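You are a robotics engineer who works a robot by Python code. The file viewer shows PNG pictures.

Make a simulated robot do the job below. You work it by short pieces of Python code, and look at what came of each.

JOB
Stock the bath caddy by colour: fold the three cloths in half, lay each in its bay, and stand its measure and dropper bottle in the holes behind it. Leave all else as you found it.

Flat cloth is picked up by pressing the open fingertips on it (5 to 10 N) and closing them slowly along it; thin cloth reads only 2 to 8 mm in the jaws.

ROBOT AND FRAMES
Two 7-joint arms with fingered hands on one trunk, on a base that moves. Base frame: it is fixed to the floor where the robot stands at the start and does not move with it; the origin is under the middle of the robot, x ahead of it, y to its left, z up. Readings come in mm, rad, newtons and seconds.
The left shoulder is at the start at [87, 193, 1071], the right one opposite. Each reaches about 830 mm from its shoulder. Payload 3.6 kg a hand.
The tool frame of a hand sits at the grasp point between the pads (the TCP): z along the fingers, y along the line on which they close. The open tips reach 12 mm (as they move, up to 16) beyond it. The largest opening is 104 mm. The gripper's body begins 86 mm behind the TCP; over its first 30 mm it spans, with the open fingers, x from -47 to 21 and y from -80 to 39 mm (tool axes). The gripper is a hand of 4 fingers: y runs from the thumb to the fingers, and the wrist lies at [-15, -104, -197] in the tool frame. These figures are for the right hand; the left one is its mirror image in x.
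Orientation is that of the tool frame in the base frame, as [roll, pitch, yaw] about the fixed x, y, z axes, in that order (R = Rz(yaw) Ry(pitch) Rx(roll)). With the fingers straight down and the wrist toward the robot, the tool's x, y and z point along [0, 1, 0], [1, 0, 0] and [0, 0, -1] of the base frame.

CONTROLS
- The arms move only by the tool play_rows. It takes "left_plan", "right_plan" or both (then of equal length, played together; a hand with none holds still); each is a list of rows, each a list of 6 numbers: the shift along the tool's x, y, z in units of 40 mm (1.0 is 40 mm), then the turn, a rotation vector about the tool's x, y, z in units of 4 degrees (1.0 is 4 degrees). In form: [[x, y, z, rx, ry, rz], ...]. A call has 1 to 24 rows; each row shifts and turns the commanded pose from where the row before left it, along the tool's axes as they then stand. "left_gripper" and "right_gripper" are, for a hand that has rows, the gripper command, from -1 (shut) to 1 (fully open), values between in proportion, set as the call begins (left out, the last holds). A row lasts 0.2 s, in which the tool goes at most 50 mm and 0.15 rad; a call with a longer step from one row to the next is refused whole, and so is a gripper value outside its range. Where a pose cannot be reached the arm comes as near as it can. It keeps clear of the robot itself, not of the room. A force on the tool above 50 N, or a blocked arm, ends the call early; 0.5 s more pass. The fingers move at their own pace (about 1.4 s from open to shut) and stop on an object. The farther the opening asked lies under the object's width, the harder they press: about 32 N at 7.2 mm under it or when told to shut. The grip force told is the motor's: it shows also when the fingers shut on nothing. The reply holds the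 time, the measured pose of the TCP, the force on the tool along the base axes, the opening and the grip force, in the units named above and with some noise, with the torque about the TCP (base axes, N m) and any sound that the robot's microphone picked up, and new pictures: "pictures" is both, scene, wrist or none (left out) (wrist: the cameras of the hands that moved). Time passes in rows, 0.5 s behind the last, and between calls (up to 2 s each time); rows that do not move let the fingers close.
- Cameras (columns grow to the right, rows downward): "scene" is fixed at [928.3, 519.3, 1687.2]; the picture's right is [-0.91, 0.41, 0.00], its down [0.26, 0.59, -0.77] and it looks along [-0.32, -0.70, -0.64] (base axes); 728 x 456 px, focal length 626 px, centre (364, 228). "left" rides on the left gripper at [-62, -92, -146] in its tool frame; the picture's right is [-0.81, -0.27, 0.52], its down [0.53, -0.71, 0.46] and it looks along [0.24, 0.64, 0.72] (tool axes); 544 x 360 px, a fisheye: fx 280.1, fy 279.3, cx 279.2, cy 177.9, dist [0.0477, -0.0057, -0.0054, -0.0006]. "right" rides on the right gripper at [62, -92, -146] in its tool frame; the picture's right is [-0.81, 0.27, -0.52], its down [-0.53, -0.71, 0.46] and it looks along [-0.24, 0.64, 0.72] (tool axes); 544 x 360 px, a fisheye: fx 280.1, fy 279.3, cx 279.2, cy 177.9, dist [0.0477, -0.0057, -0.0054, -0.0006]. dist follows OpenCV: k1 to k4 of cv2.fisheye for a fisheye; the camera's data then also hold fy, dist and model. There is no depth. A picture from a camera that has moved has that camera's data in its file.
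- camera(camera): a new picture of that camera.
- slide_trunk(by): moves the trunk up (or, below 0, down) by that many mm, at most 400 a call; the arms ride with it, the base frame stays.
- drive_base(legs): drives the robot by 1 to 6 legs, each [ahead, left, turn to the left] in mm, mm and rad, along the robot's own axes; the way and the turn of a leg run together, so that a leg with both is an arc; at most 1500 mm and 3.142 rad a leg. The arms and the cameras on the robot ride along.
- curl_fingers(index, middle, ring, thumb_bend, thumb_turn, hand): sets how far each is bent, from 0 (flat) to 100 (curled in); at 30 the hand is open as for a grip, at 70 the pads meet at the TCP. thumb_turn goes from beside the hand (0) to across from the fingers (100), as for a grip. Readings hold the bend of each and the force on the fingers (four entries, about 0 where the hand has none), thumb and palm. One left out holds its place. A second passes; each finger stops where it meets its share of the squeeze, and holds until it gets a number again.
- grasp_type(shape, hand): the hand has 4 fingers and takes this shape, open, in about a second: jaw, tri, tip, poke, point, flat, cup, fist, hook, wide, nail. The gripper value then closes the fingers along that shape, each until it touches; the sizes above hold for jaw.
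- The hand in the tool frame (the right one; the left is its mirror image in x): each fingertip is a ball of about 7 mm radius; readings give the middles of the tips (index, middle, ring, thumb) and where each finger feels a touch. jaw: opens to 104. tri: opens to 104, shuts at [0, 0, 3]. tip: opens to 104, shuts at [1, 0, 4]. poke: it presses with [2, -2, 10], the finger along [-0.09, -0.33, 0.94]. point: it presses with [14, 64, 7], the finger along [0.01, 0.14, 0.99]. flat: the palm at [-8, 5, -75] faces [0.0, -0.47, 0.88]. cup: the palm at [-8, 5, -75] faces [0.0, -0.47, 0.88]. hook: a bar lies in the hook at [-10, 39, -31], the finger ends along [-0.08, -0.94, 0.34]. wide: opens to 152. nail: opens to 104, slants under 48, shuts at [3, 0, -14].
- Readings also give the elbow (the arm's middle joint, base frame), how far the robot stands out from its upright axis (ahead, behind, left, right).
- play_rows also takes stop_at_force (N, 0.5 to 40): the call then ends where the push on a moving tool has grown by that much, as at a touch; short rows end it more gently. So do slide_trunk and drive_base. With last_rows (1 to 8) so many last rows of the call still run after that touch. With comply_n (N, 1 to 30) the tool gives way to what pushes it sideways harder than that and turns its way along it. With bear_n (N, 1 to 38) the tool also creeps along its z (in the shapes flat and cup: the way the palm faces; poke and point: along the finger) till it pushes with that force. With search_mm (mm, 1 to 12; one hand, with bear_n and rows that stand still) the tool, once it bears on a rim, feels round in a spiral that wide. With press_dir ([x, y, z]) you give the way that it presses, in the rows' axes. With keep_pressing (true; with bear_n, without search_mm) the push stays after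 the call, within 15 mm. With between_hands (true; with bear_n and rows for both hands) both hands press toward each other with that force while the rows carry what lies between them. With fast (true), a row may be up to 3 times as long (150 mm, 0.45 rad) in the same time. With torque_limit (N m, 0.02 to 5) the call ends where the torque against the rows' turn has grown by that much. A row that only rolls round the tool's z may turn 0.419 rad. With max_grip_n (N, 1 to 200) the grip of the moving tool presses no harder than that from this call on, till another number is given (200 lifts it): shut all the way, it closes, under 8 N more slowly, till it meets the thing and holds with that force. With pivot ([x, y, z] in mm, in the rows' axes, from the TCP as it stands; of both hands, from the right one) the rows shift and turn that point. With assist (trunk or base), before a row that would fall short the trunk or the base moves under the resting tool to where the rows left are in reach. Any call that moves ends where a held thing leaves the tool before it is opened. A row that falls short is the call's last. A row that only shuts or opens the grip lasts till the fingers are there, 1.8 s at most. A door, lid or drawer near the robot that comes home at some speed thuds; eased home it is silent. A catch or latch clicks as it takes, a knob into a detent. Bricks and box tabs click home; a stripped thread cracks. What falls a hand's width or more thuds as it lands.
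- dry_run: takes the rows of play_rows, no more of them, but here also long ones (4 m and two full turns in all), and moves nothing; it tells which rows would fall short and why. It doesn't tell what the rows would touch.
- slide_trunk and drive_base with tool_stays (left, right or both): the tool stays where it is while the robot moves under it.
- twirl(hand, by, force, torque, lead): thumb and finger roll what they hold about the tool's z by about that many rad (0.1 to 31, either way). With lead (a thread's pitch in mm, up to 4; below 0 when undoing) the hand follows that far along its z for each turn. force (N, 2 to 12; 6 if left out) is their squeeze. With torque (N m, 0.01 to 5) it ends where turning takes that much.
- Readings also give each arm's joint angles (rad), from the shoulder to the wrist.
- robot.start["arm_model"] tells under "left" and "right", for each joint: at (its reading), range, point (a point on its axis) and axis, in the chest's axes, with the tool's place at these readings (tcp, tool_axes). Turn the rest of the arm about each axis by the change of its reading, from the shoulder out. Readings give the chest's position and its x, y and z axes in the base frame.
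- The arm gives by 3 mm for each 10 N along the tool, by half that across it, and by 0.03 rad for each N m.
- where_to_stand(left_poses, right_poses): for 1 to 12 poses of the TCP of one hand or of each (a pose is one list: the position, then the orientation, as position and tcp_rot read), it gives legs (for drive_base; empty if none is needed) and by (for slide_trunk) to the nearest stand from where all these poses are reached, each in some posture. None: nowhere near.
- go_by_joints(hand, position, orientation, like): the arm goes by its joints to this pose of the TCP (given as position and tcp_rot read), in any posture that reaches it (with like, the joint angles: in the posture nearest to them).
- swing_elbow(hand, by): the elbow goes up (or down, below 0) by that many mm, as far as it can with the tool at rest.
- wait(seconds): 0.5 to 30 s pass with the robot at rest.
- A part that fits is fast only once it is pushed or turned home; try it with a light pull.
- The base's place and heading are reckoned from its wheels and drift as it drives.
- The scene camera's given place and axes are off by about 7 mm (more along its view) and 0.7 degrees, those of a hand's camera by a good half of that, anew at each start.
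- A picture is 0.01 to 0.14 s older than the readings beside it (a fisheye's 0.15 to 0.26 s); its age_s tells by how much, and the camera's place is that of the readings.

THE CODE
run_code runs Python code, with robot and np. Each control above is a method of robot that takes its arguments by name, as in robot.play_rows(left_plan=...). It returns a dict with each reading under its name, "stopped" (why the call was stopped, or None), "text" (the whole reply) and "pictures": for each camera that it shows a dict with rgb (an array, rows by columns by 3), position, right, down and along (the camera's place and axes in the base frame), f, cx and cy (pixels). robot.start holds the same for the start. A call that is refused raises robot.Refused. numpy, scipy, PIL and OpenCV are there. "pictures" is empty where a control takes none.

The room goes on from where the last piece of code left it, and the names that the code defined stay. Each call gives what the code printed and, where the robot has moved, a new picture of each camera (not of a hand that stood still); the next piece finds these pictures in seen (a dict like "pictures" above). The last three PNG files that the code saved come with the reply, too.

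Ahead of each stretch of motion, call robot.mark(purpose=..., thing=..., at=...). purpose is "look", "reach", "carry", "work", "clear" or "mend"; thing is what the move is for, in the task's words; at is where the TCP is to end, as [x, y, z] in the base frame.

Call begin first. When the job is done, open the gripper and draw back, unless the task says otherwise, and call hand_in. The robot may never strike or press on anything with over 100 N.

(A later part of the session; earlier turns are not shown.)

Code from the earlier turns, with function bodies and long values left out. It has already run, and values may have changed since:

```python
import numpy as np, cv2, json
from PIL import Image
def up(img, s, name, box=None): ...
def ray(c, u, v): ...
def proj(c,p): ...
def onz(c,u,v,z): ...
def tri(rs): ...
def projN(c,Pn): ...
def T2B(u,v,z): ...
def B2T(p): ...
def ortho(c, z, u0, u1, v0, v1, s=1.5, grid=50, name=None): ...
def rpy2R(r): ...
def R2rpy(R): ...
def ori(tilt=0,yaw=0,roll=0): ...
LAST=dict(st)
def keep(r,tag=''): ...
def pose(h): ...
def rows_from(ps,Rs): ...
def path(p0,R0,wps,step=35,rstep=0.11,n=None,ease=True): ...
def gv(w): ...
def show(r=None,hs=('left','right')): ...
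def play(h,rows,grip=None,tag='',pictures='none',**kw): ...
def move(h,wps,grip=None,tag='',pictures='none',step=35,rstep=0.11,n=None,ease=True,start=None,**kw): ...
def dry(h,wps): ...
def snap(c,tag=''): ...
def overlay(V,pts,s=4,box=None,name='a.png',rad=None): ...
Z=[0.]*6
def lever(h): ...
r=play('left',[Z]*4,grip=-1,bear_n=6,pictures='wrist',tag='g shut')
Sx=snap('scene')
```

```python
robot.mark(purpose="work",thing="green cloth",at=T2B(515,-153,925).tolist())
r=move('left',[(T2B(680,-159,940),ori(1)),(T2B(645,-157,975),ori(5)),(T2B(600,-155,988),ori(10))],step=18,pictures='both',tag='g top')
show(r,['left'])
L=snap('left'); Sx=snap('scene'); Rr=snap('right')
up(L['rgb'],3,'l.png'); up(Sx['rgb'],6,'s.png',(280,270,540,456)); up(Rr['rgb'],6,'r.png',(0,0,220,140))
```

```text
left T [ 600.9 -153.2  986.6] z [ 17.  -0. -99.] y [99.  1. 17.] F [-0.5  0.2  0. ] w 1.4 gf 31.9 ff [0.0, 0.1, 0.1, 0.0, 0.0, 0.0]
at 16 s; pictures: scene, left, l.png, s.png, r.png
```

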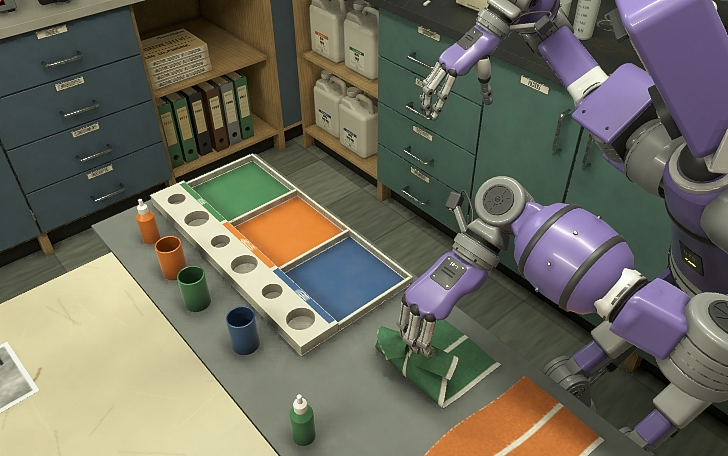

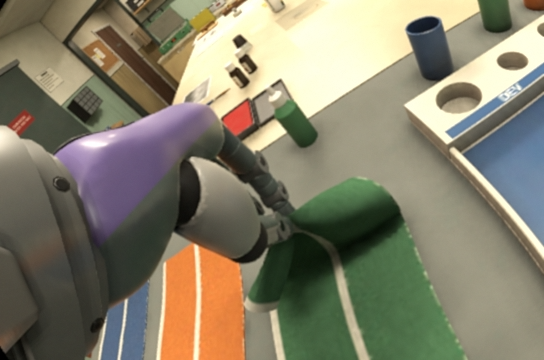

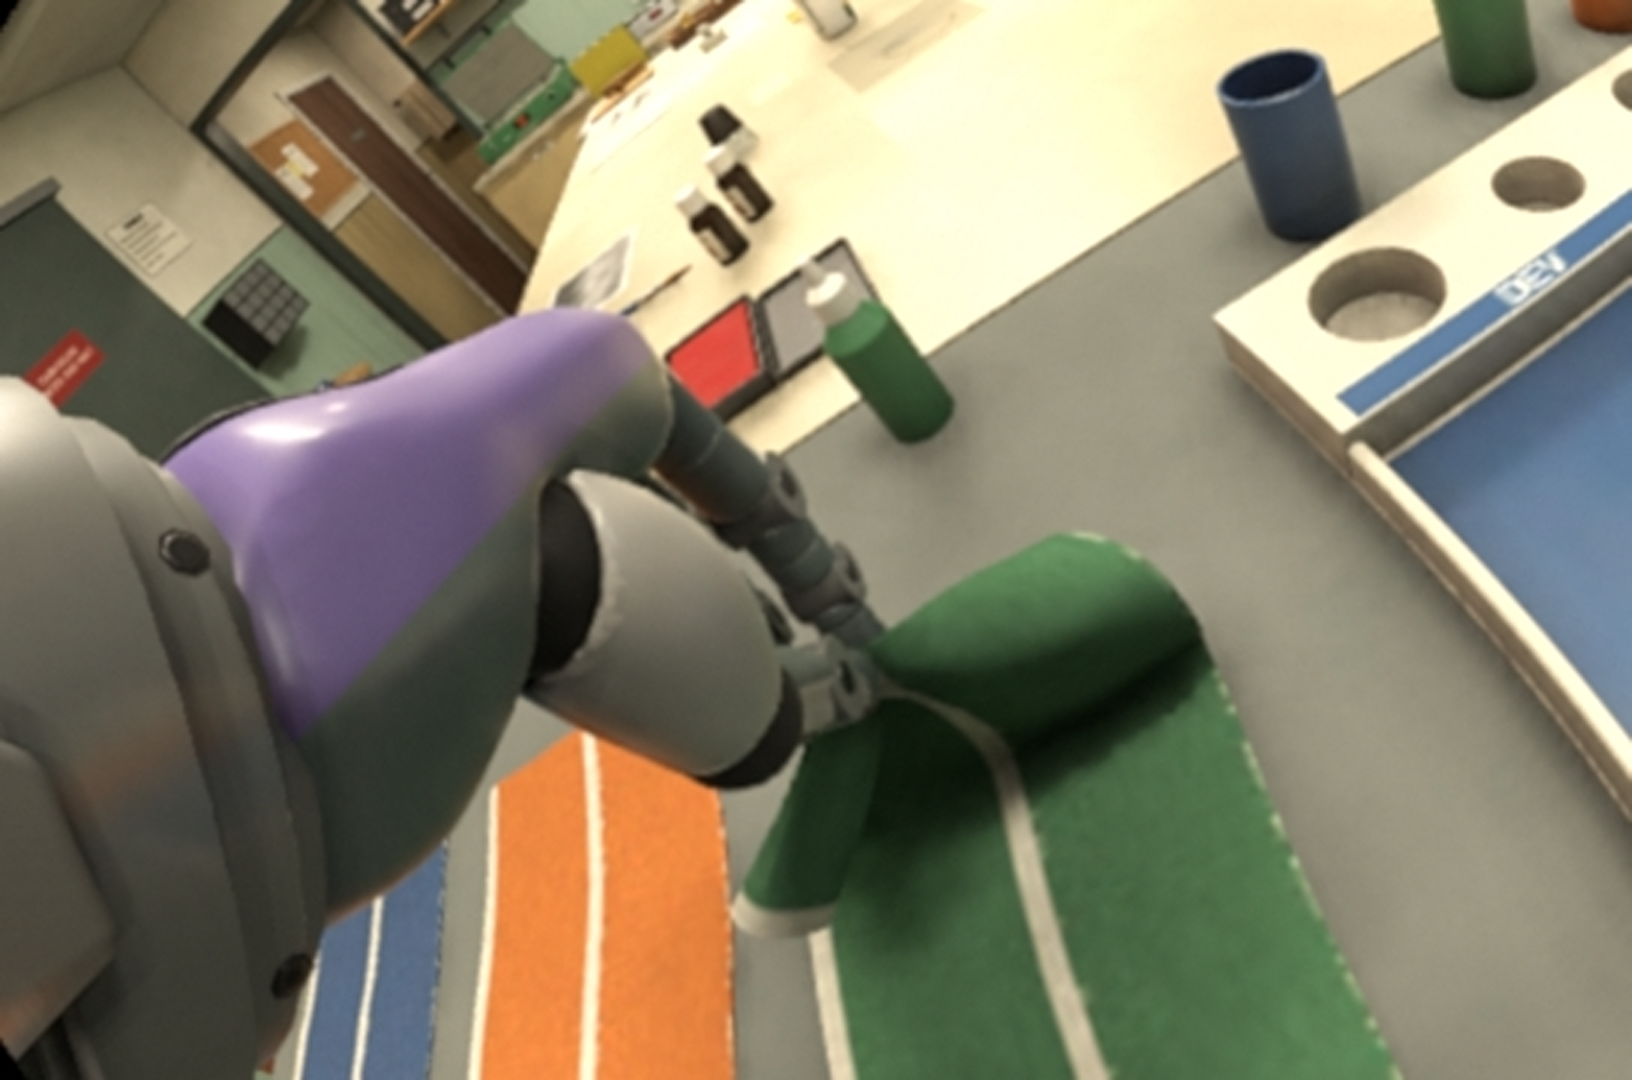

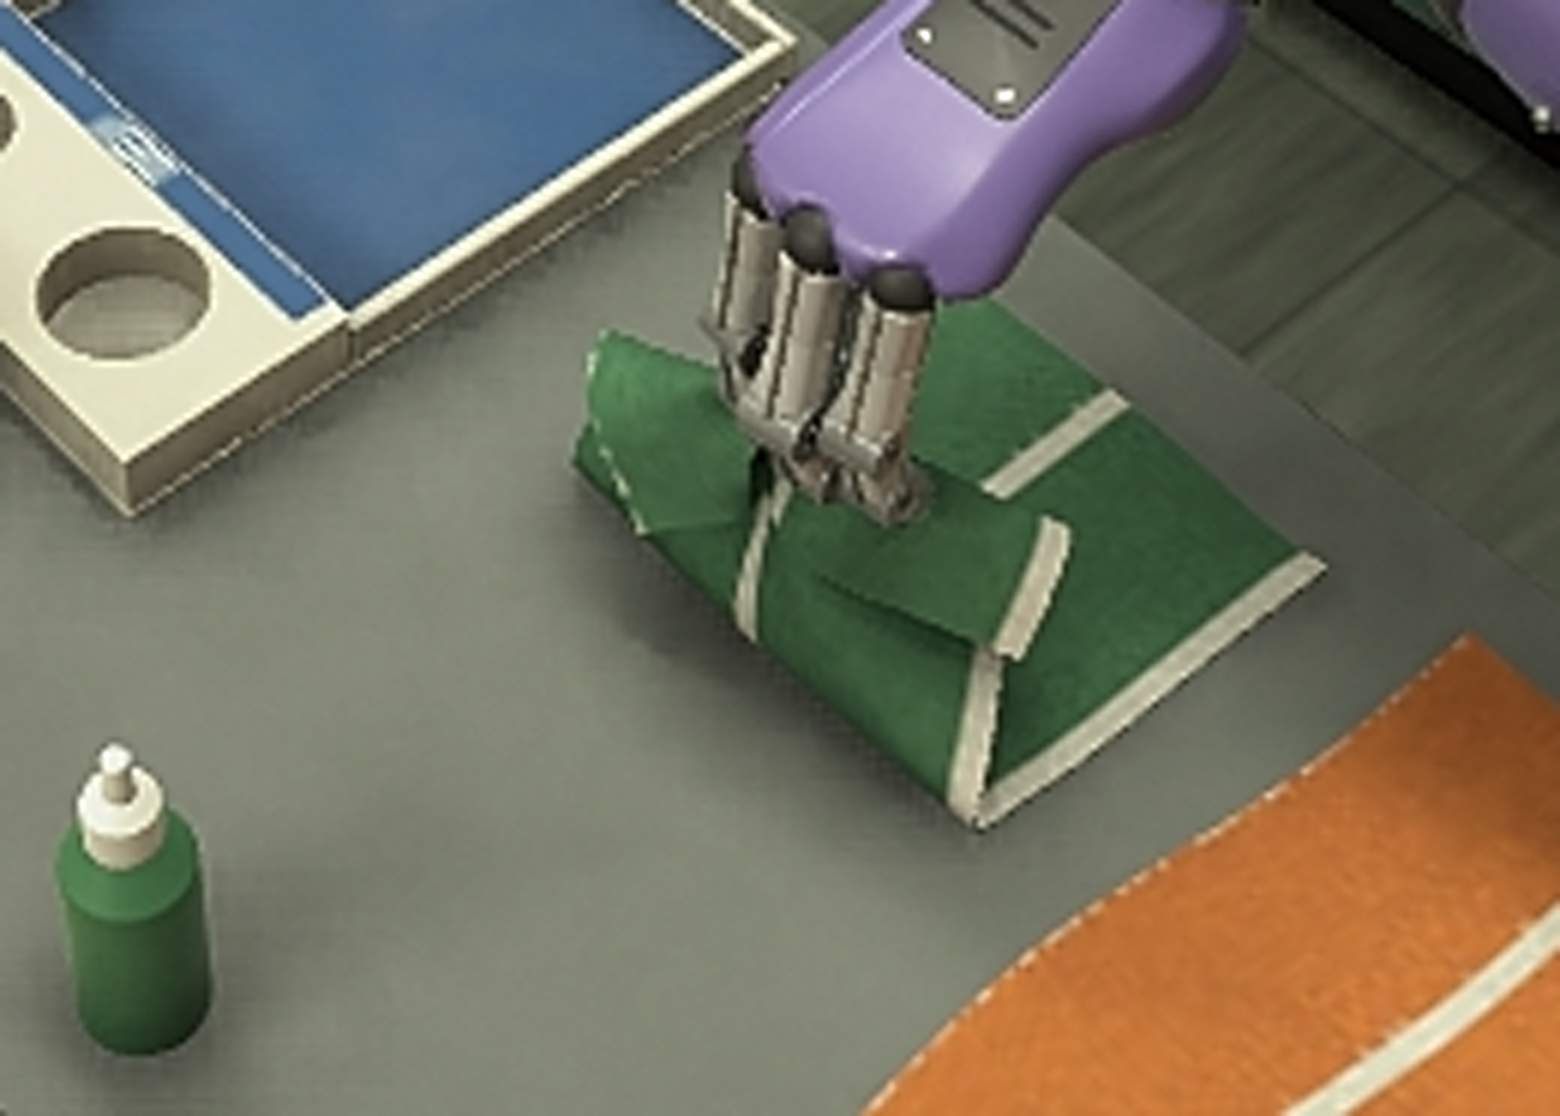

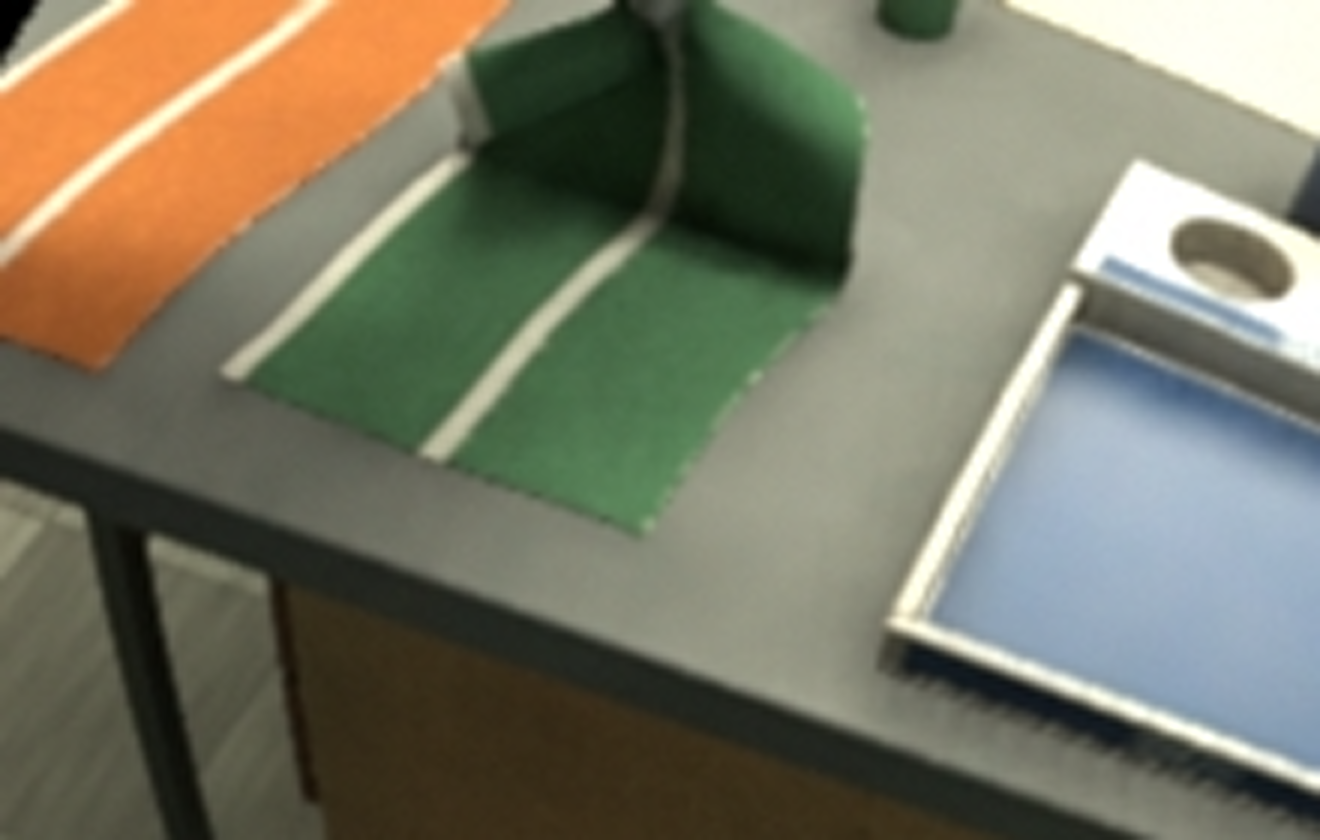

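```python
r=move('left',[(T2B(565,-153,968),ori(20)),(T2B(539,-153,928),ori(30))],step=18,pictures='both',tag='g down')
show(r,['left'])
def look3(sbox=(330,250,560,440),rbox=(0,0,220,140)):
    global L,Sx,Rr
    L=snap('left'); Sx=snap('scene'); Rr=snap('right')
    up(L['rgb'],3,'l.png'); up(Sx['rgb'],6,'s.png',sbox); up(Rr['rgb'],6 if rbox else 3,'r.png',rbox)
look3()
```

```text
left T [ 538.  -153.8  928.3] z [ 49.   0. -87.] y [87. -0. 49.] F [0.3 0.2 0.2] w 1.4 gf 32.0 ff [0.0, 0.0, 0.1, 0.0, 0.0, 0.0]
at 20 s; pictures: scene, left, l.png, s.png, r.png
```

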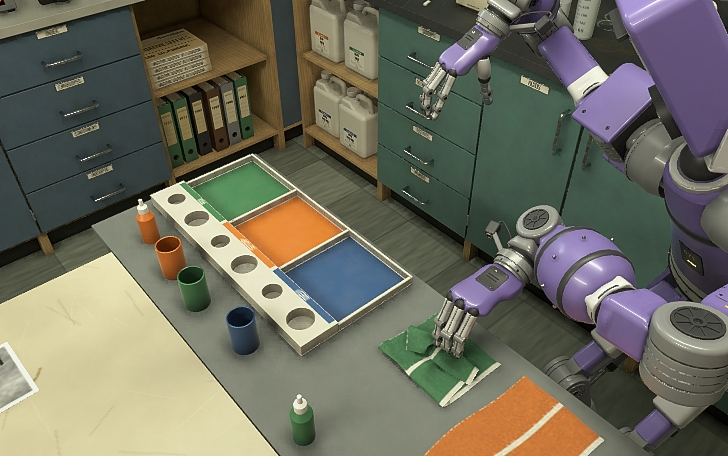

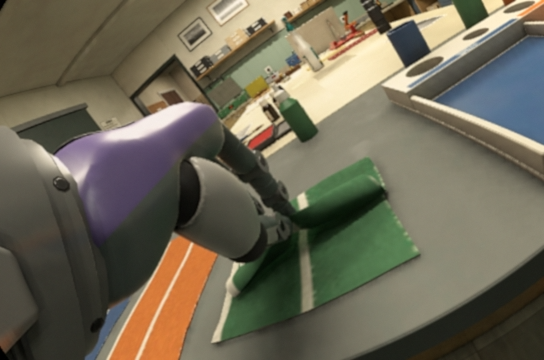

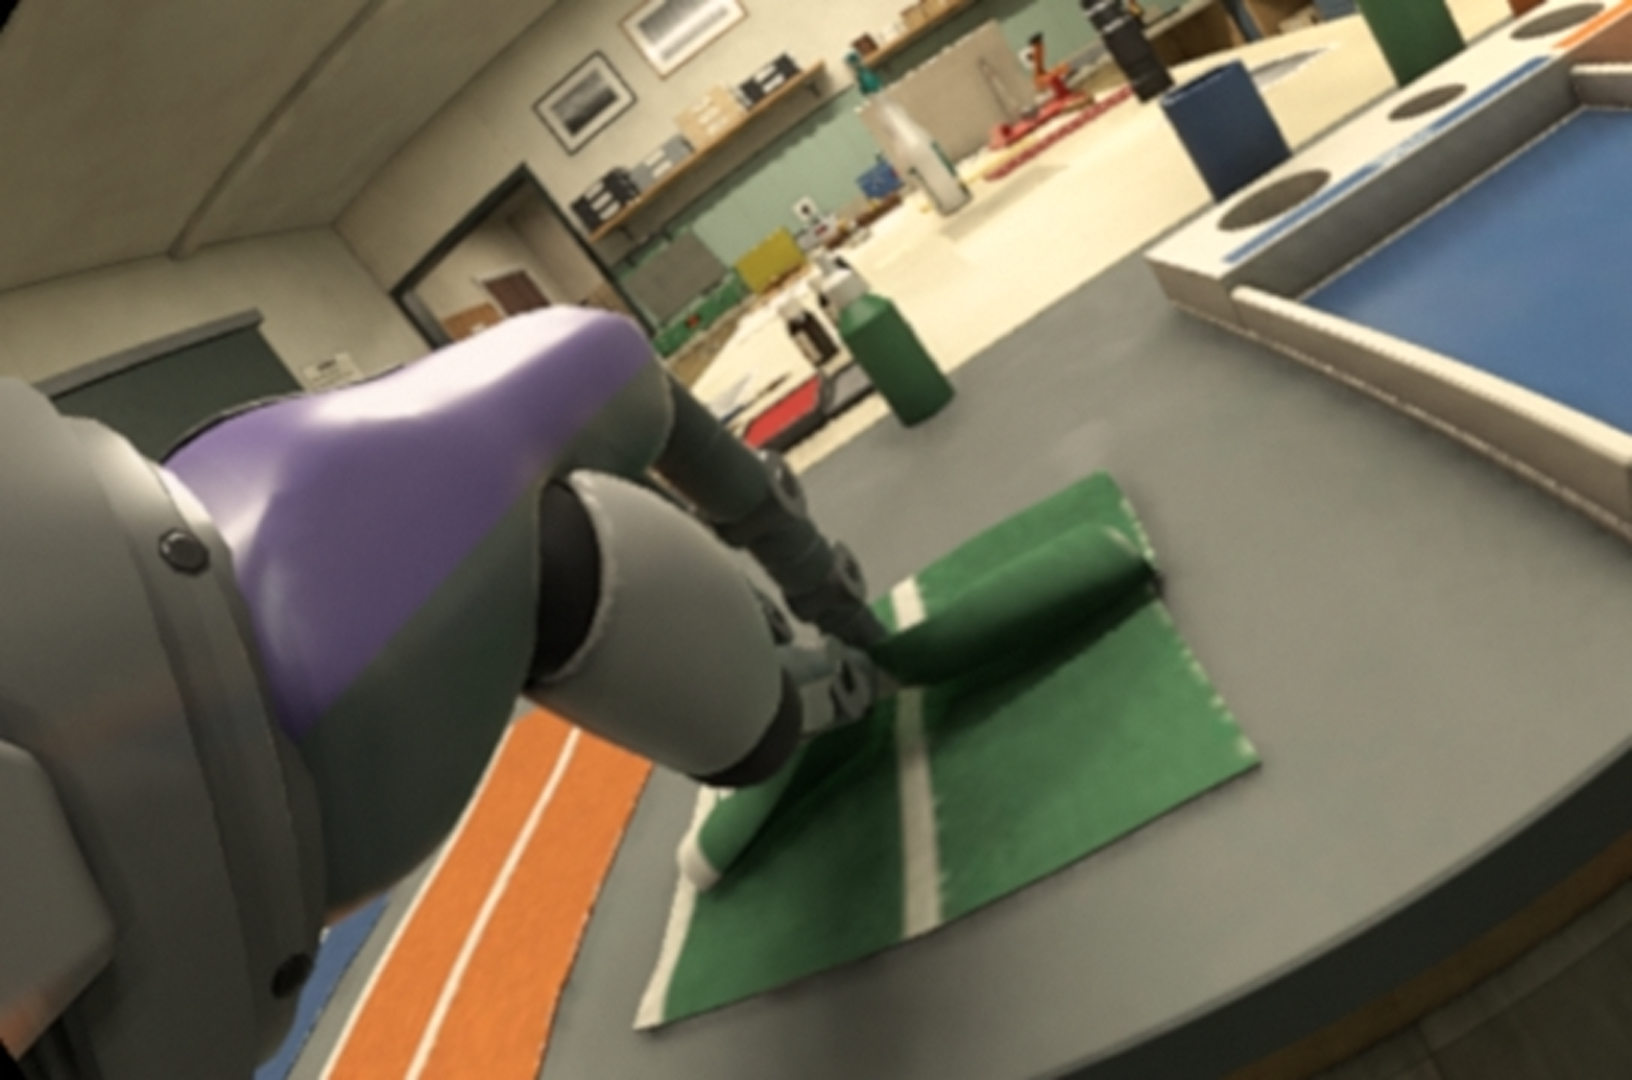

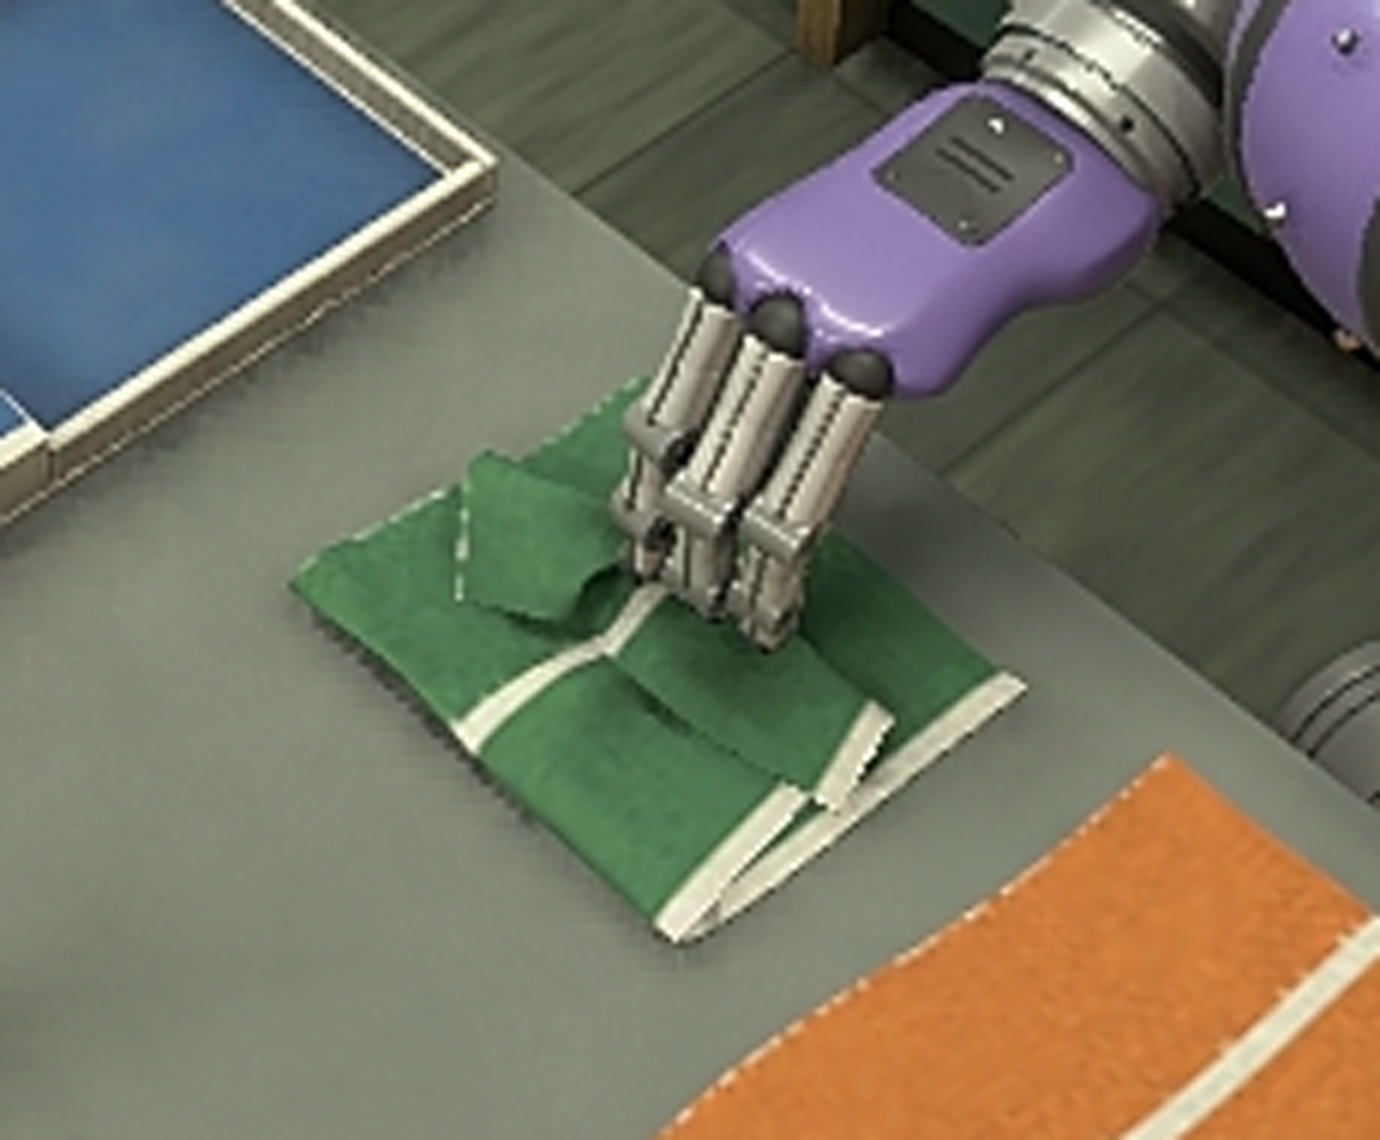

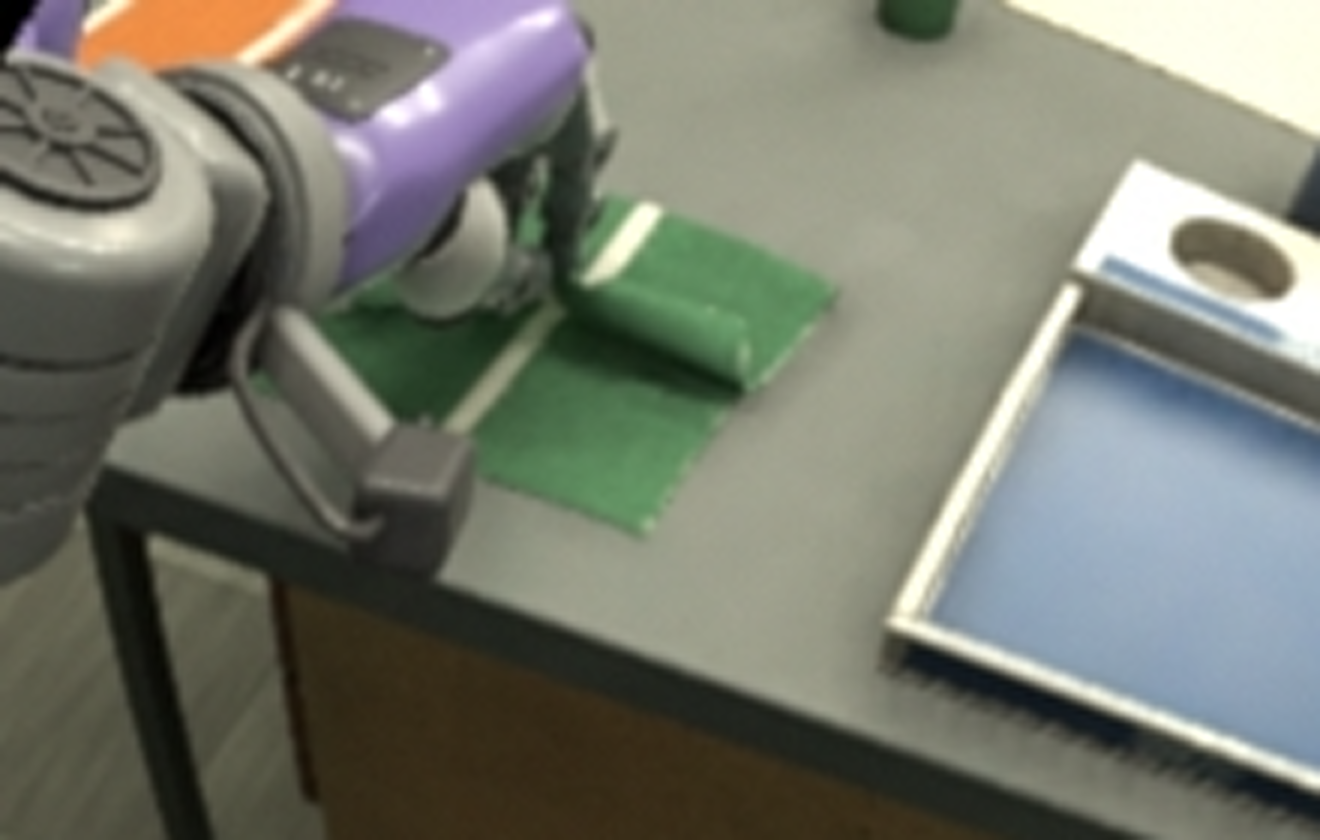

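```python
def multi(Vs,z,u0,u1,v0,v1,s=3,name='o.png',grid=25):
    Image.fromarray(np.hstack([ortho(V,z,u0,u1,v0,v1,s=s,grid=grid) for V in Vs])).save(name)
multi([Sx,L,Rr],902,440,680,-260,-60)
# fold corners
for nm,o in {'fold R':[(Sx,330+291/6,250+585/6),(L,1105/3,472/3),(Rr,835/6,292/6)],'near R':[(L,1260/3,764/3),(Rr,645/6,536/6)],'near L':[(Sx,330+1027/6,250+686/6),(L,637/3,1028/3)],
   'fold stripe':[(Sx,330+462/6,250+742/6),(L,902/3,584/3),(Rr,652/6,205/6)]}.items():
    p,e=tri([ray(*x) for x in o]); print(nm,B2T(p),e)
```

```text
fold R [ 603.3 -230.4  907.1] [2.6, 1.7, 2.8]
near R [ 485.3 -220.5  901.1] [1.6, 1.6]
near L [486.  -85.1 909. ] [1.4, 1.4]
fold stripe [ 606.3 -163.2  911. ] [2.2, 1.4, 1.9]
at 20 s; pictures: o.png
```

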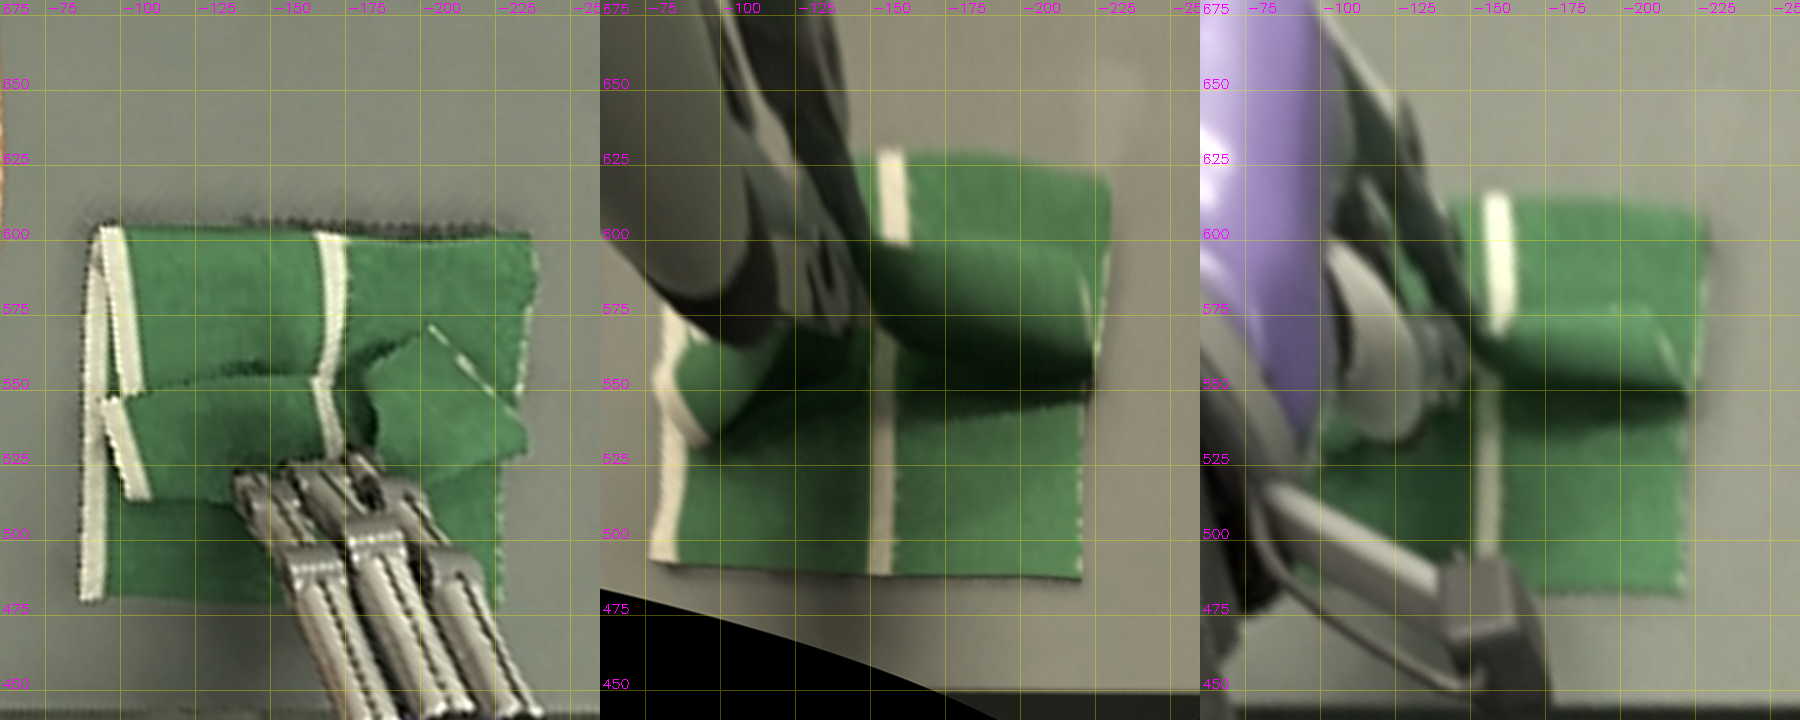

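```python
r=move('left',[(T2B(522,-154,928),ori(12))],grip=gv(30),step=10,rstep=0.09,ease=False,pictures='both',tag='g open')
show(r,['left']); look3()
```

```text
left T [ 522.8 -154.5  927.5] z [ 21.  -0. -98.] y [98. -0. 21.] F [-0.4  1.5 -0.7] w 31.4 gf 0.2 ff [0.0, 0.0, 0.0, 0.0, 0.0, 0.0]
at 21 s; pictures: scene, left, l.png, s.png, r.png
```

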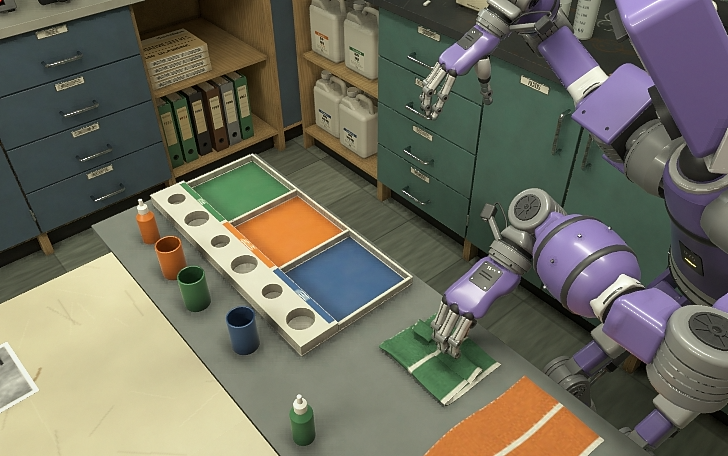

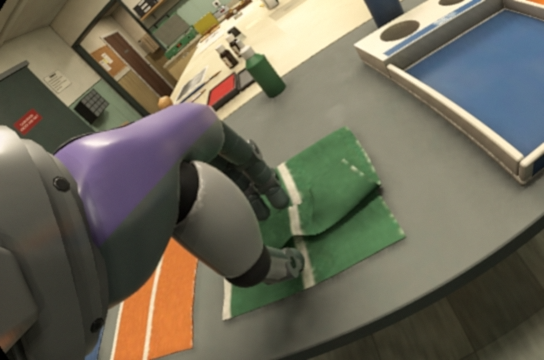

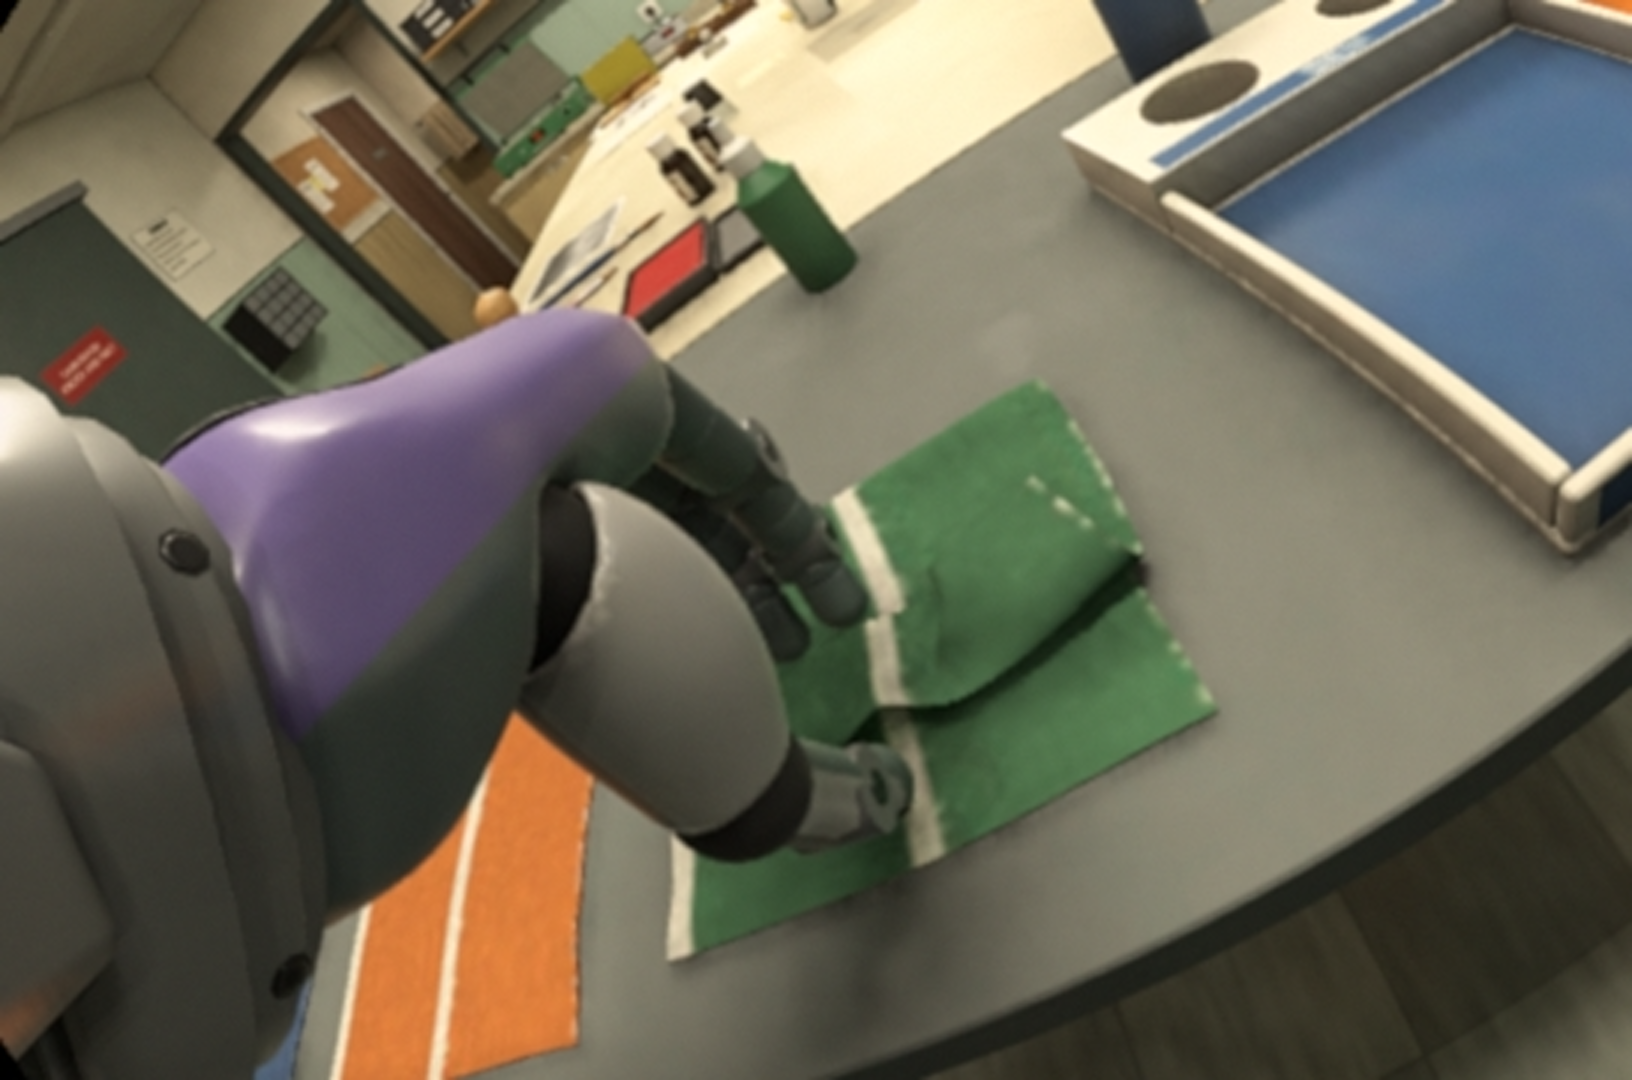

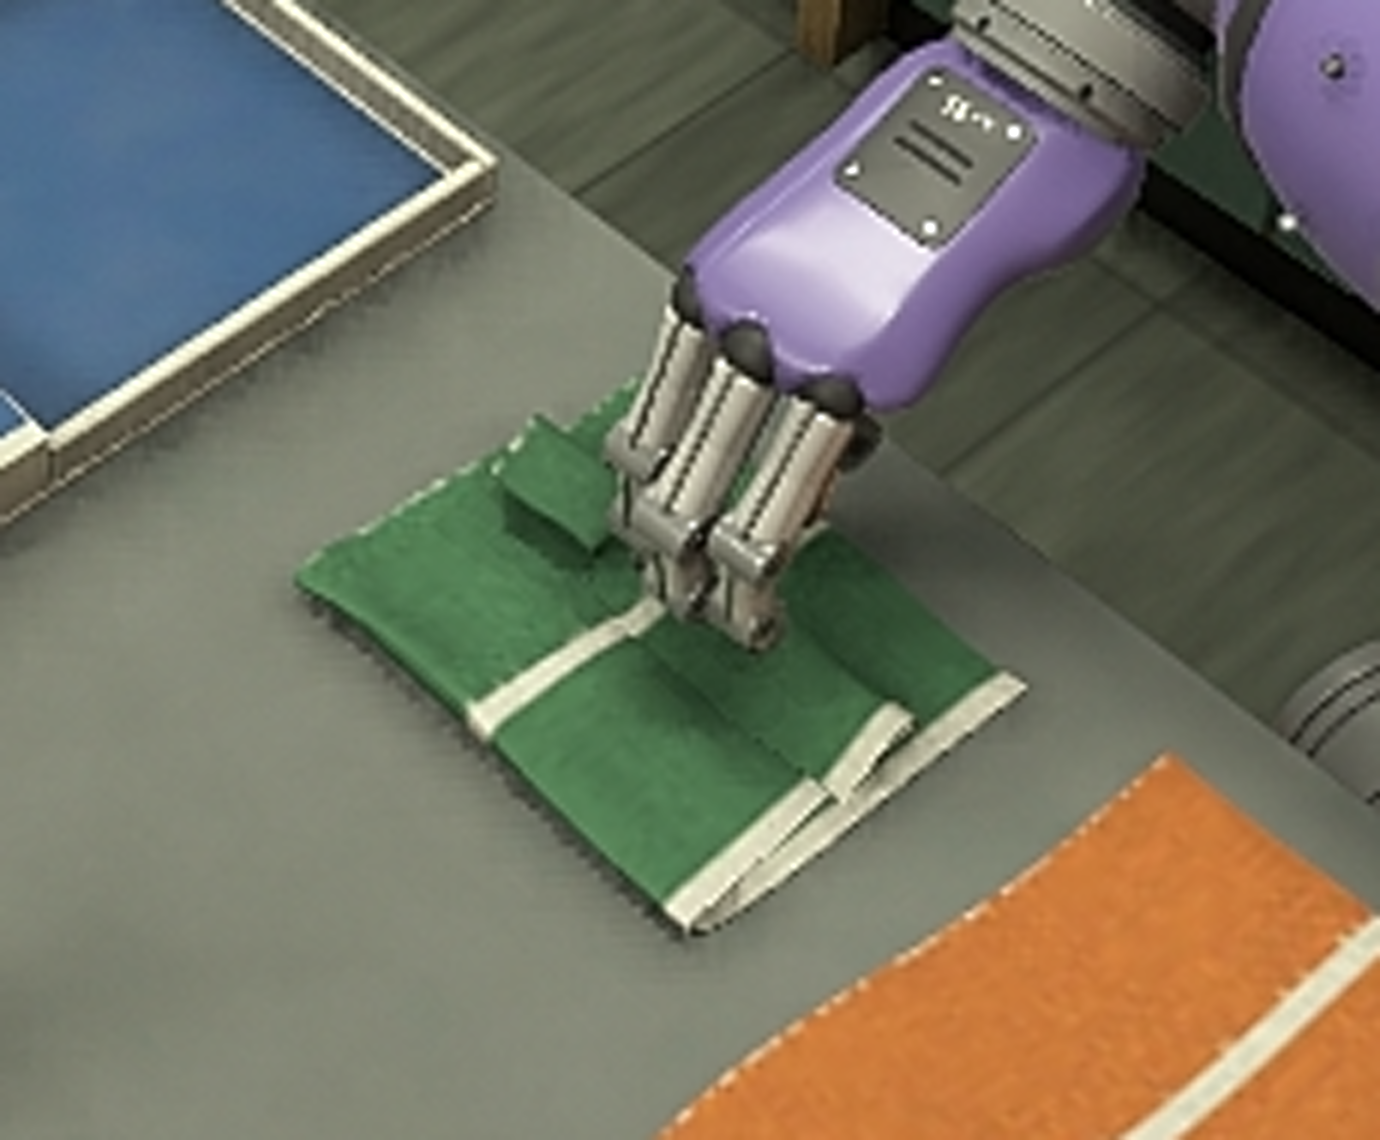

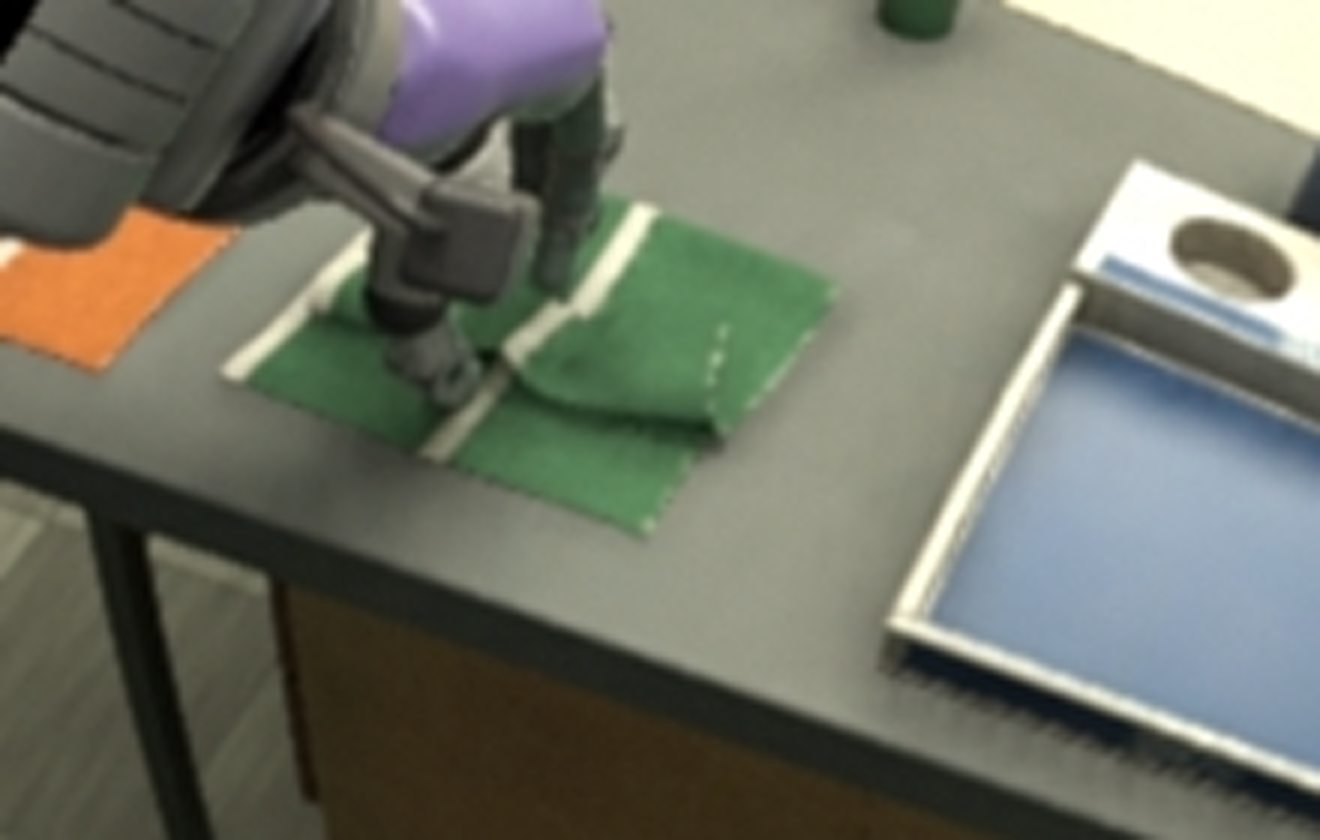

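```python
robot.mark(purpose="work",thing="green cloth",at=T2B(470,-162,918).tolist())
r=move('left',[(T2B(523,-162,924),ori(-8))],step=10,rstep=0.1,ease=False)
r=move('left',[(T2B(523,-162,912),ori(-8))],step=2.5,ease=False,stop_at_force=1.5)
show(r,['left']); zt=pose('left')[0][2]
r=move('left',[(T2B(518,-162,zt+0.7),ori(-8)),(T2B(493,-162,zt+0.7),ori(-8))],step=7,ease=False,pictures='both')
show(r,['left']); look3()
```

```text
STOPPED: stopped in row 5 (left hand): the force on the tool changed by as much as was asked; the commanded pose now lies on the row's line, as far along as the tool got
left T [ 524.7 -162.2  917.4] z [-14.   0. -99.] y [ 99.   0. -14.] F [ 0.1 -0.4  1.2] w 31.4 gf 0.1 ff [0.0, 0.0, 0.1, 0.1, 0.0, 0.0]
left T [ 491.6 -160.9  919.4] z [-14.  -1. -99.] y [ 99.  -0. -14.] F [0.  0.8 0.3] w 31.8 gf 0.0 ff [0.1, 0.1, 0.0, 0.0, 0.0, 0.0]
at 25 s; pictures: scene, left, l.png, s.png, r.png
```

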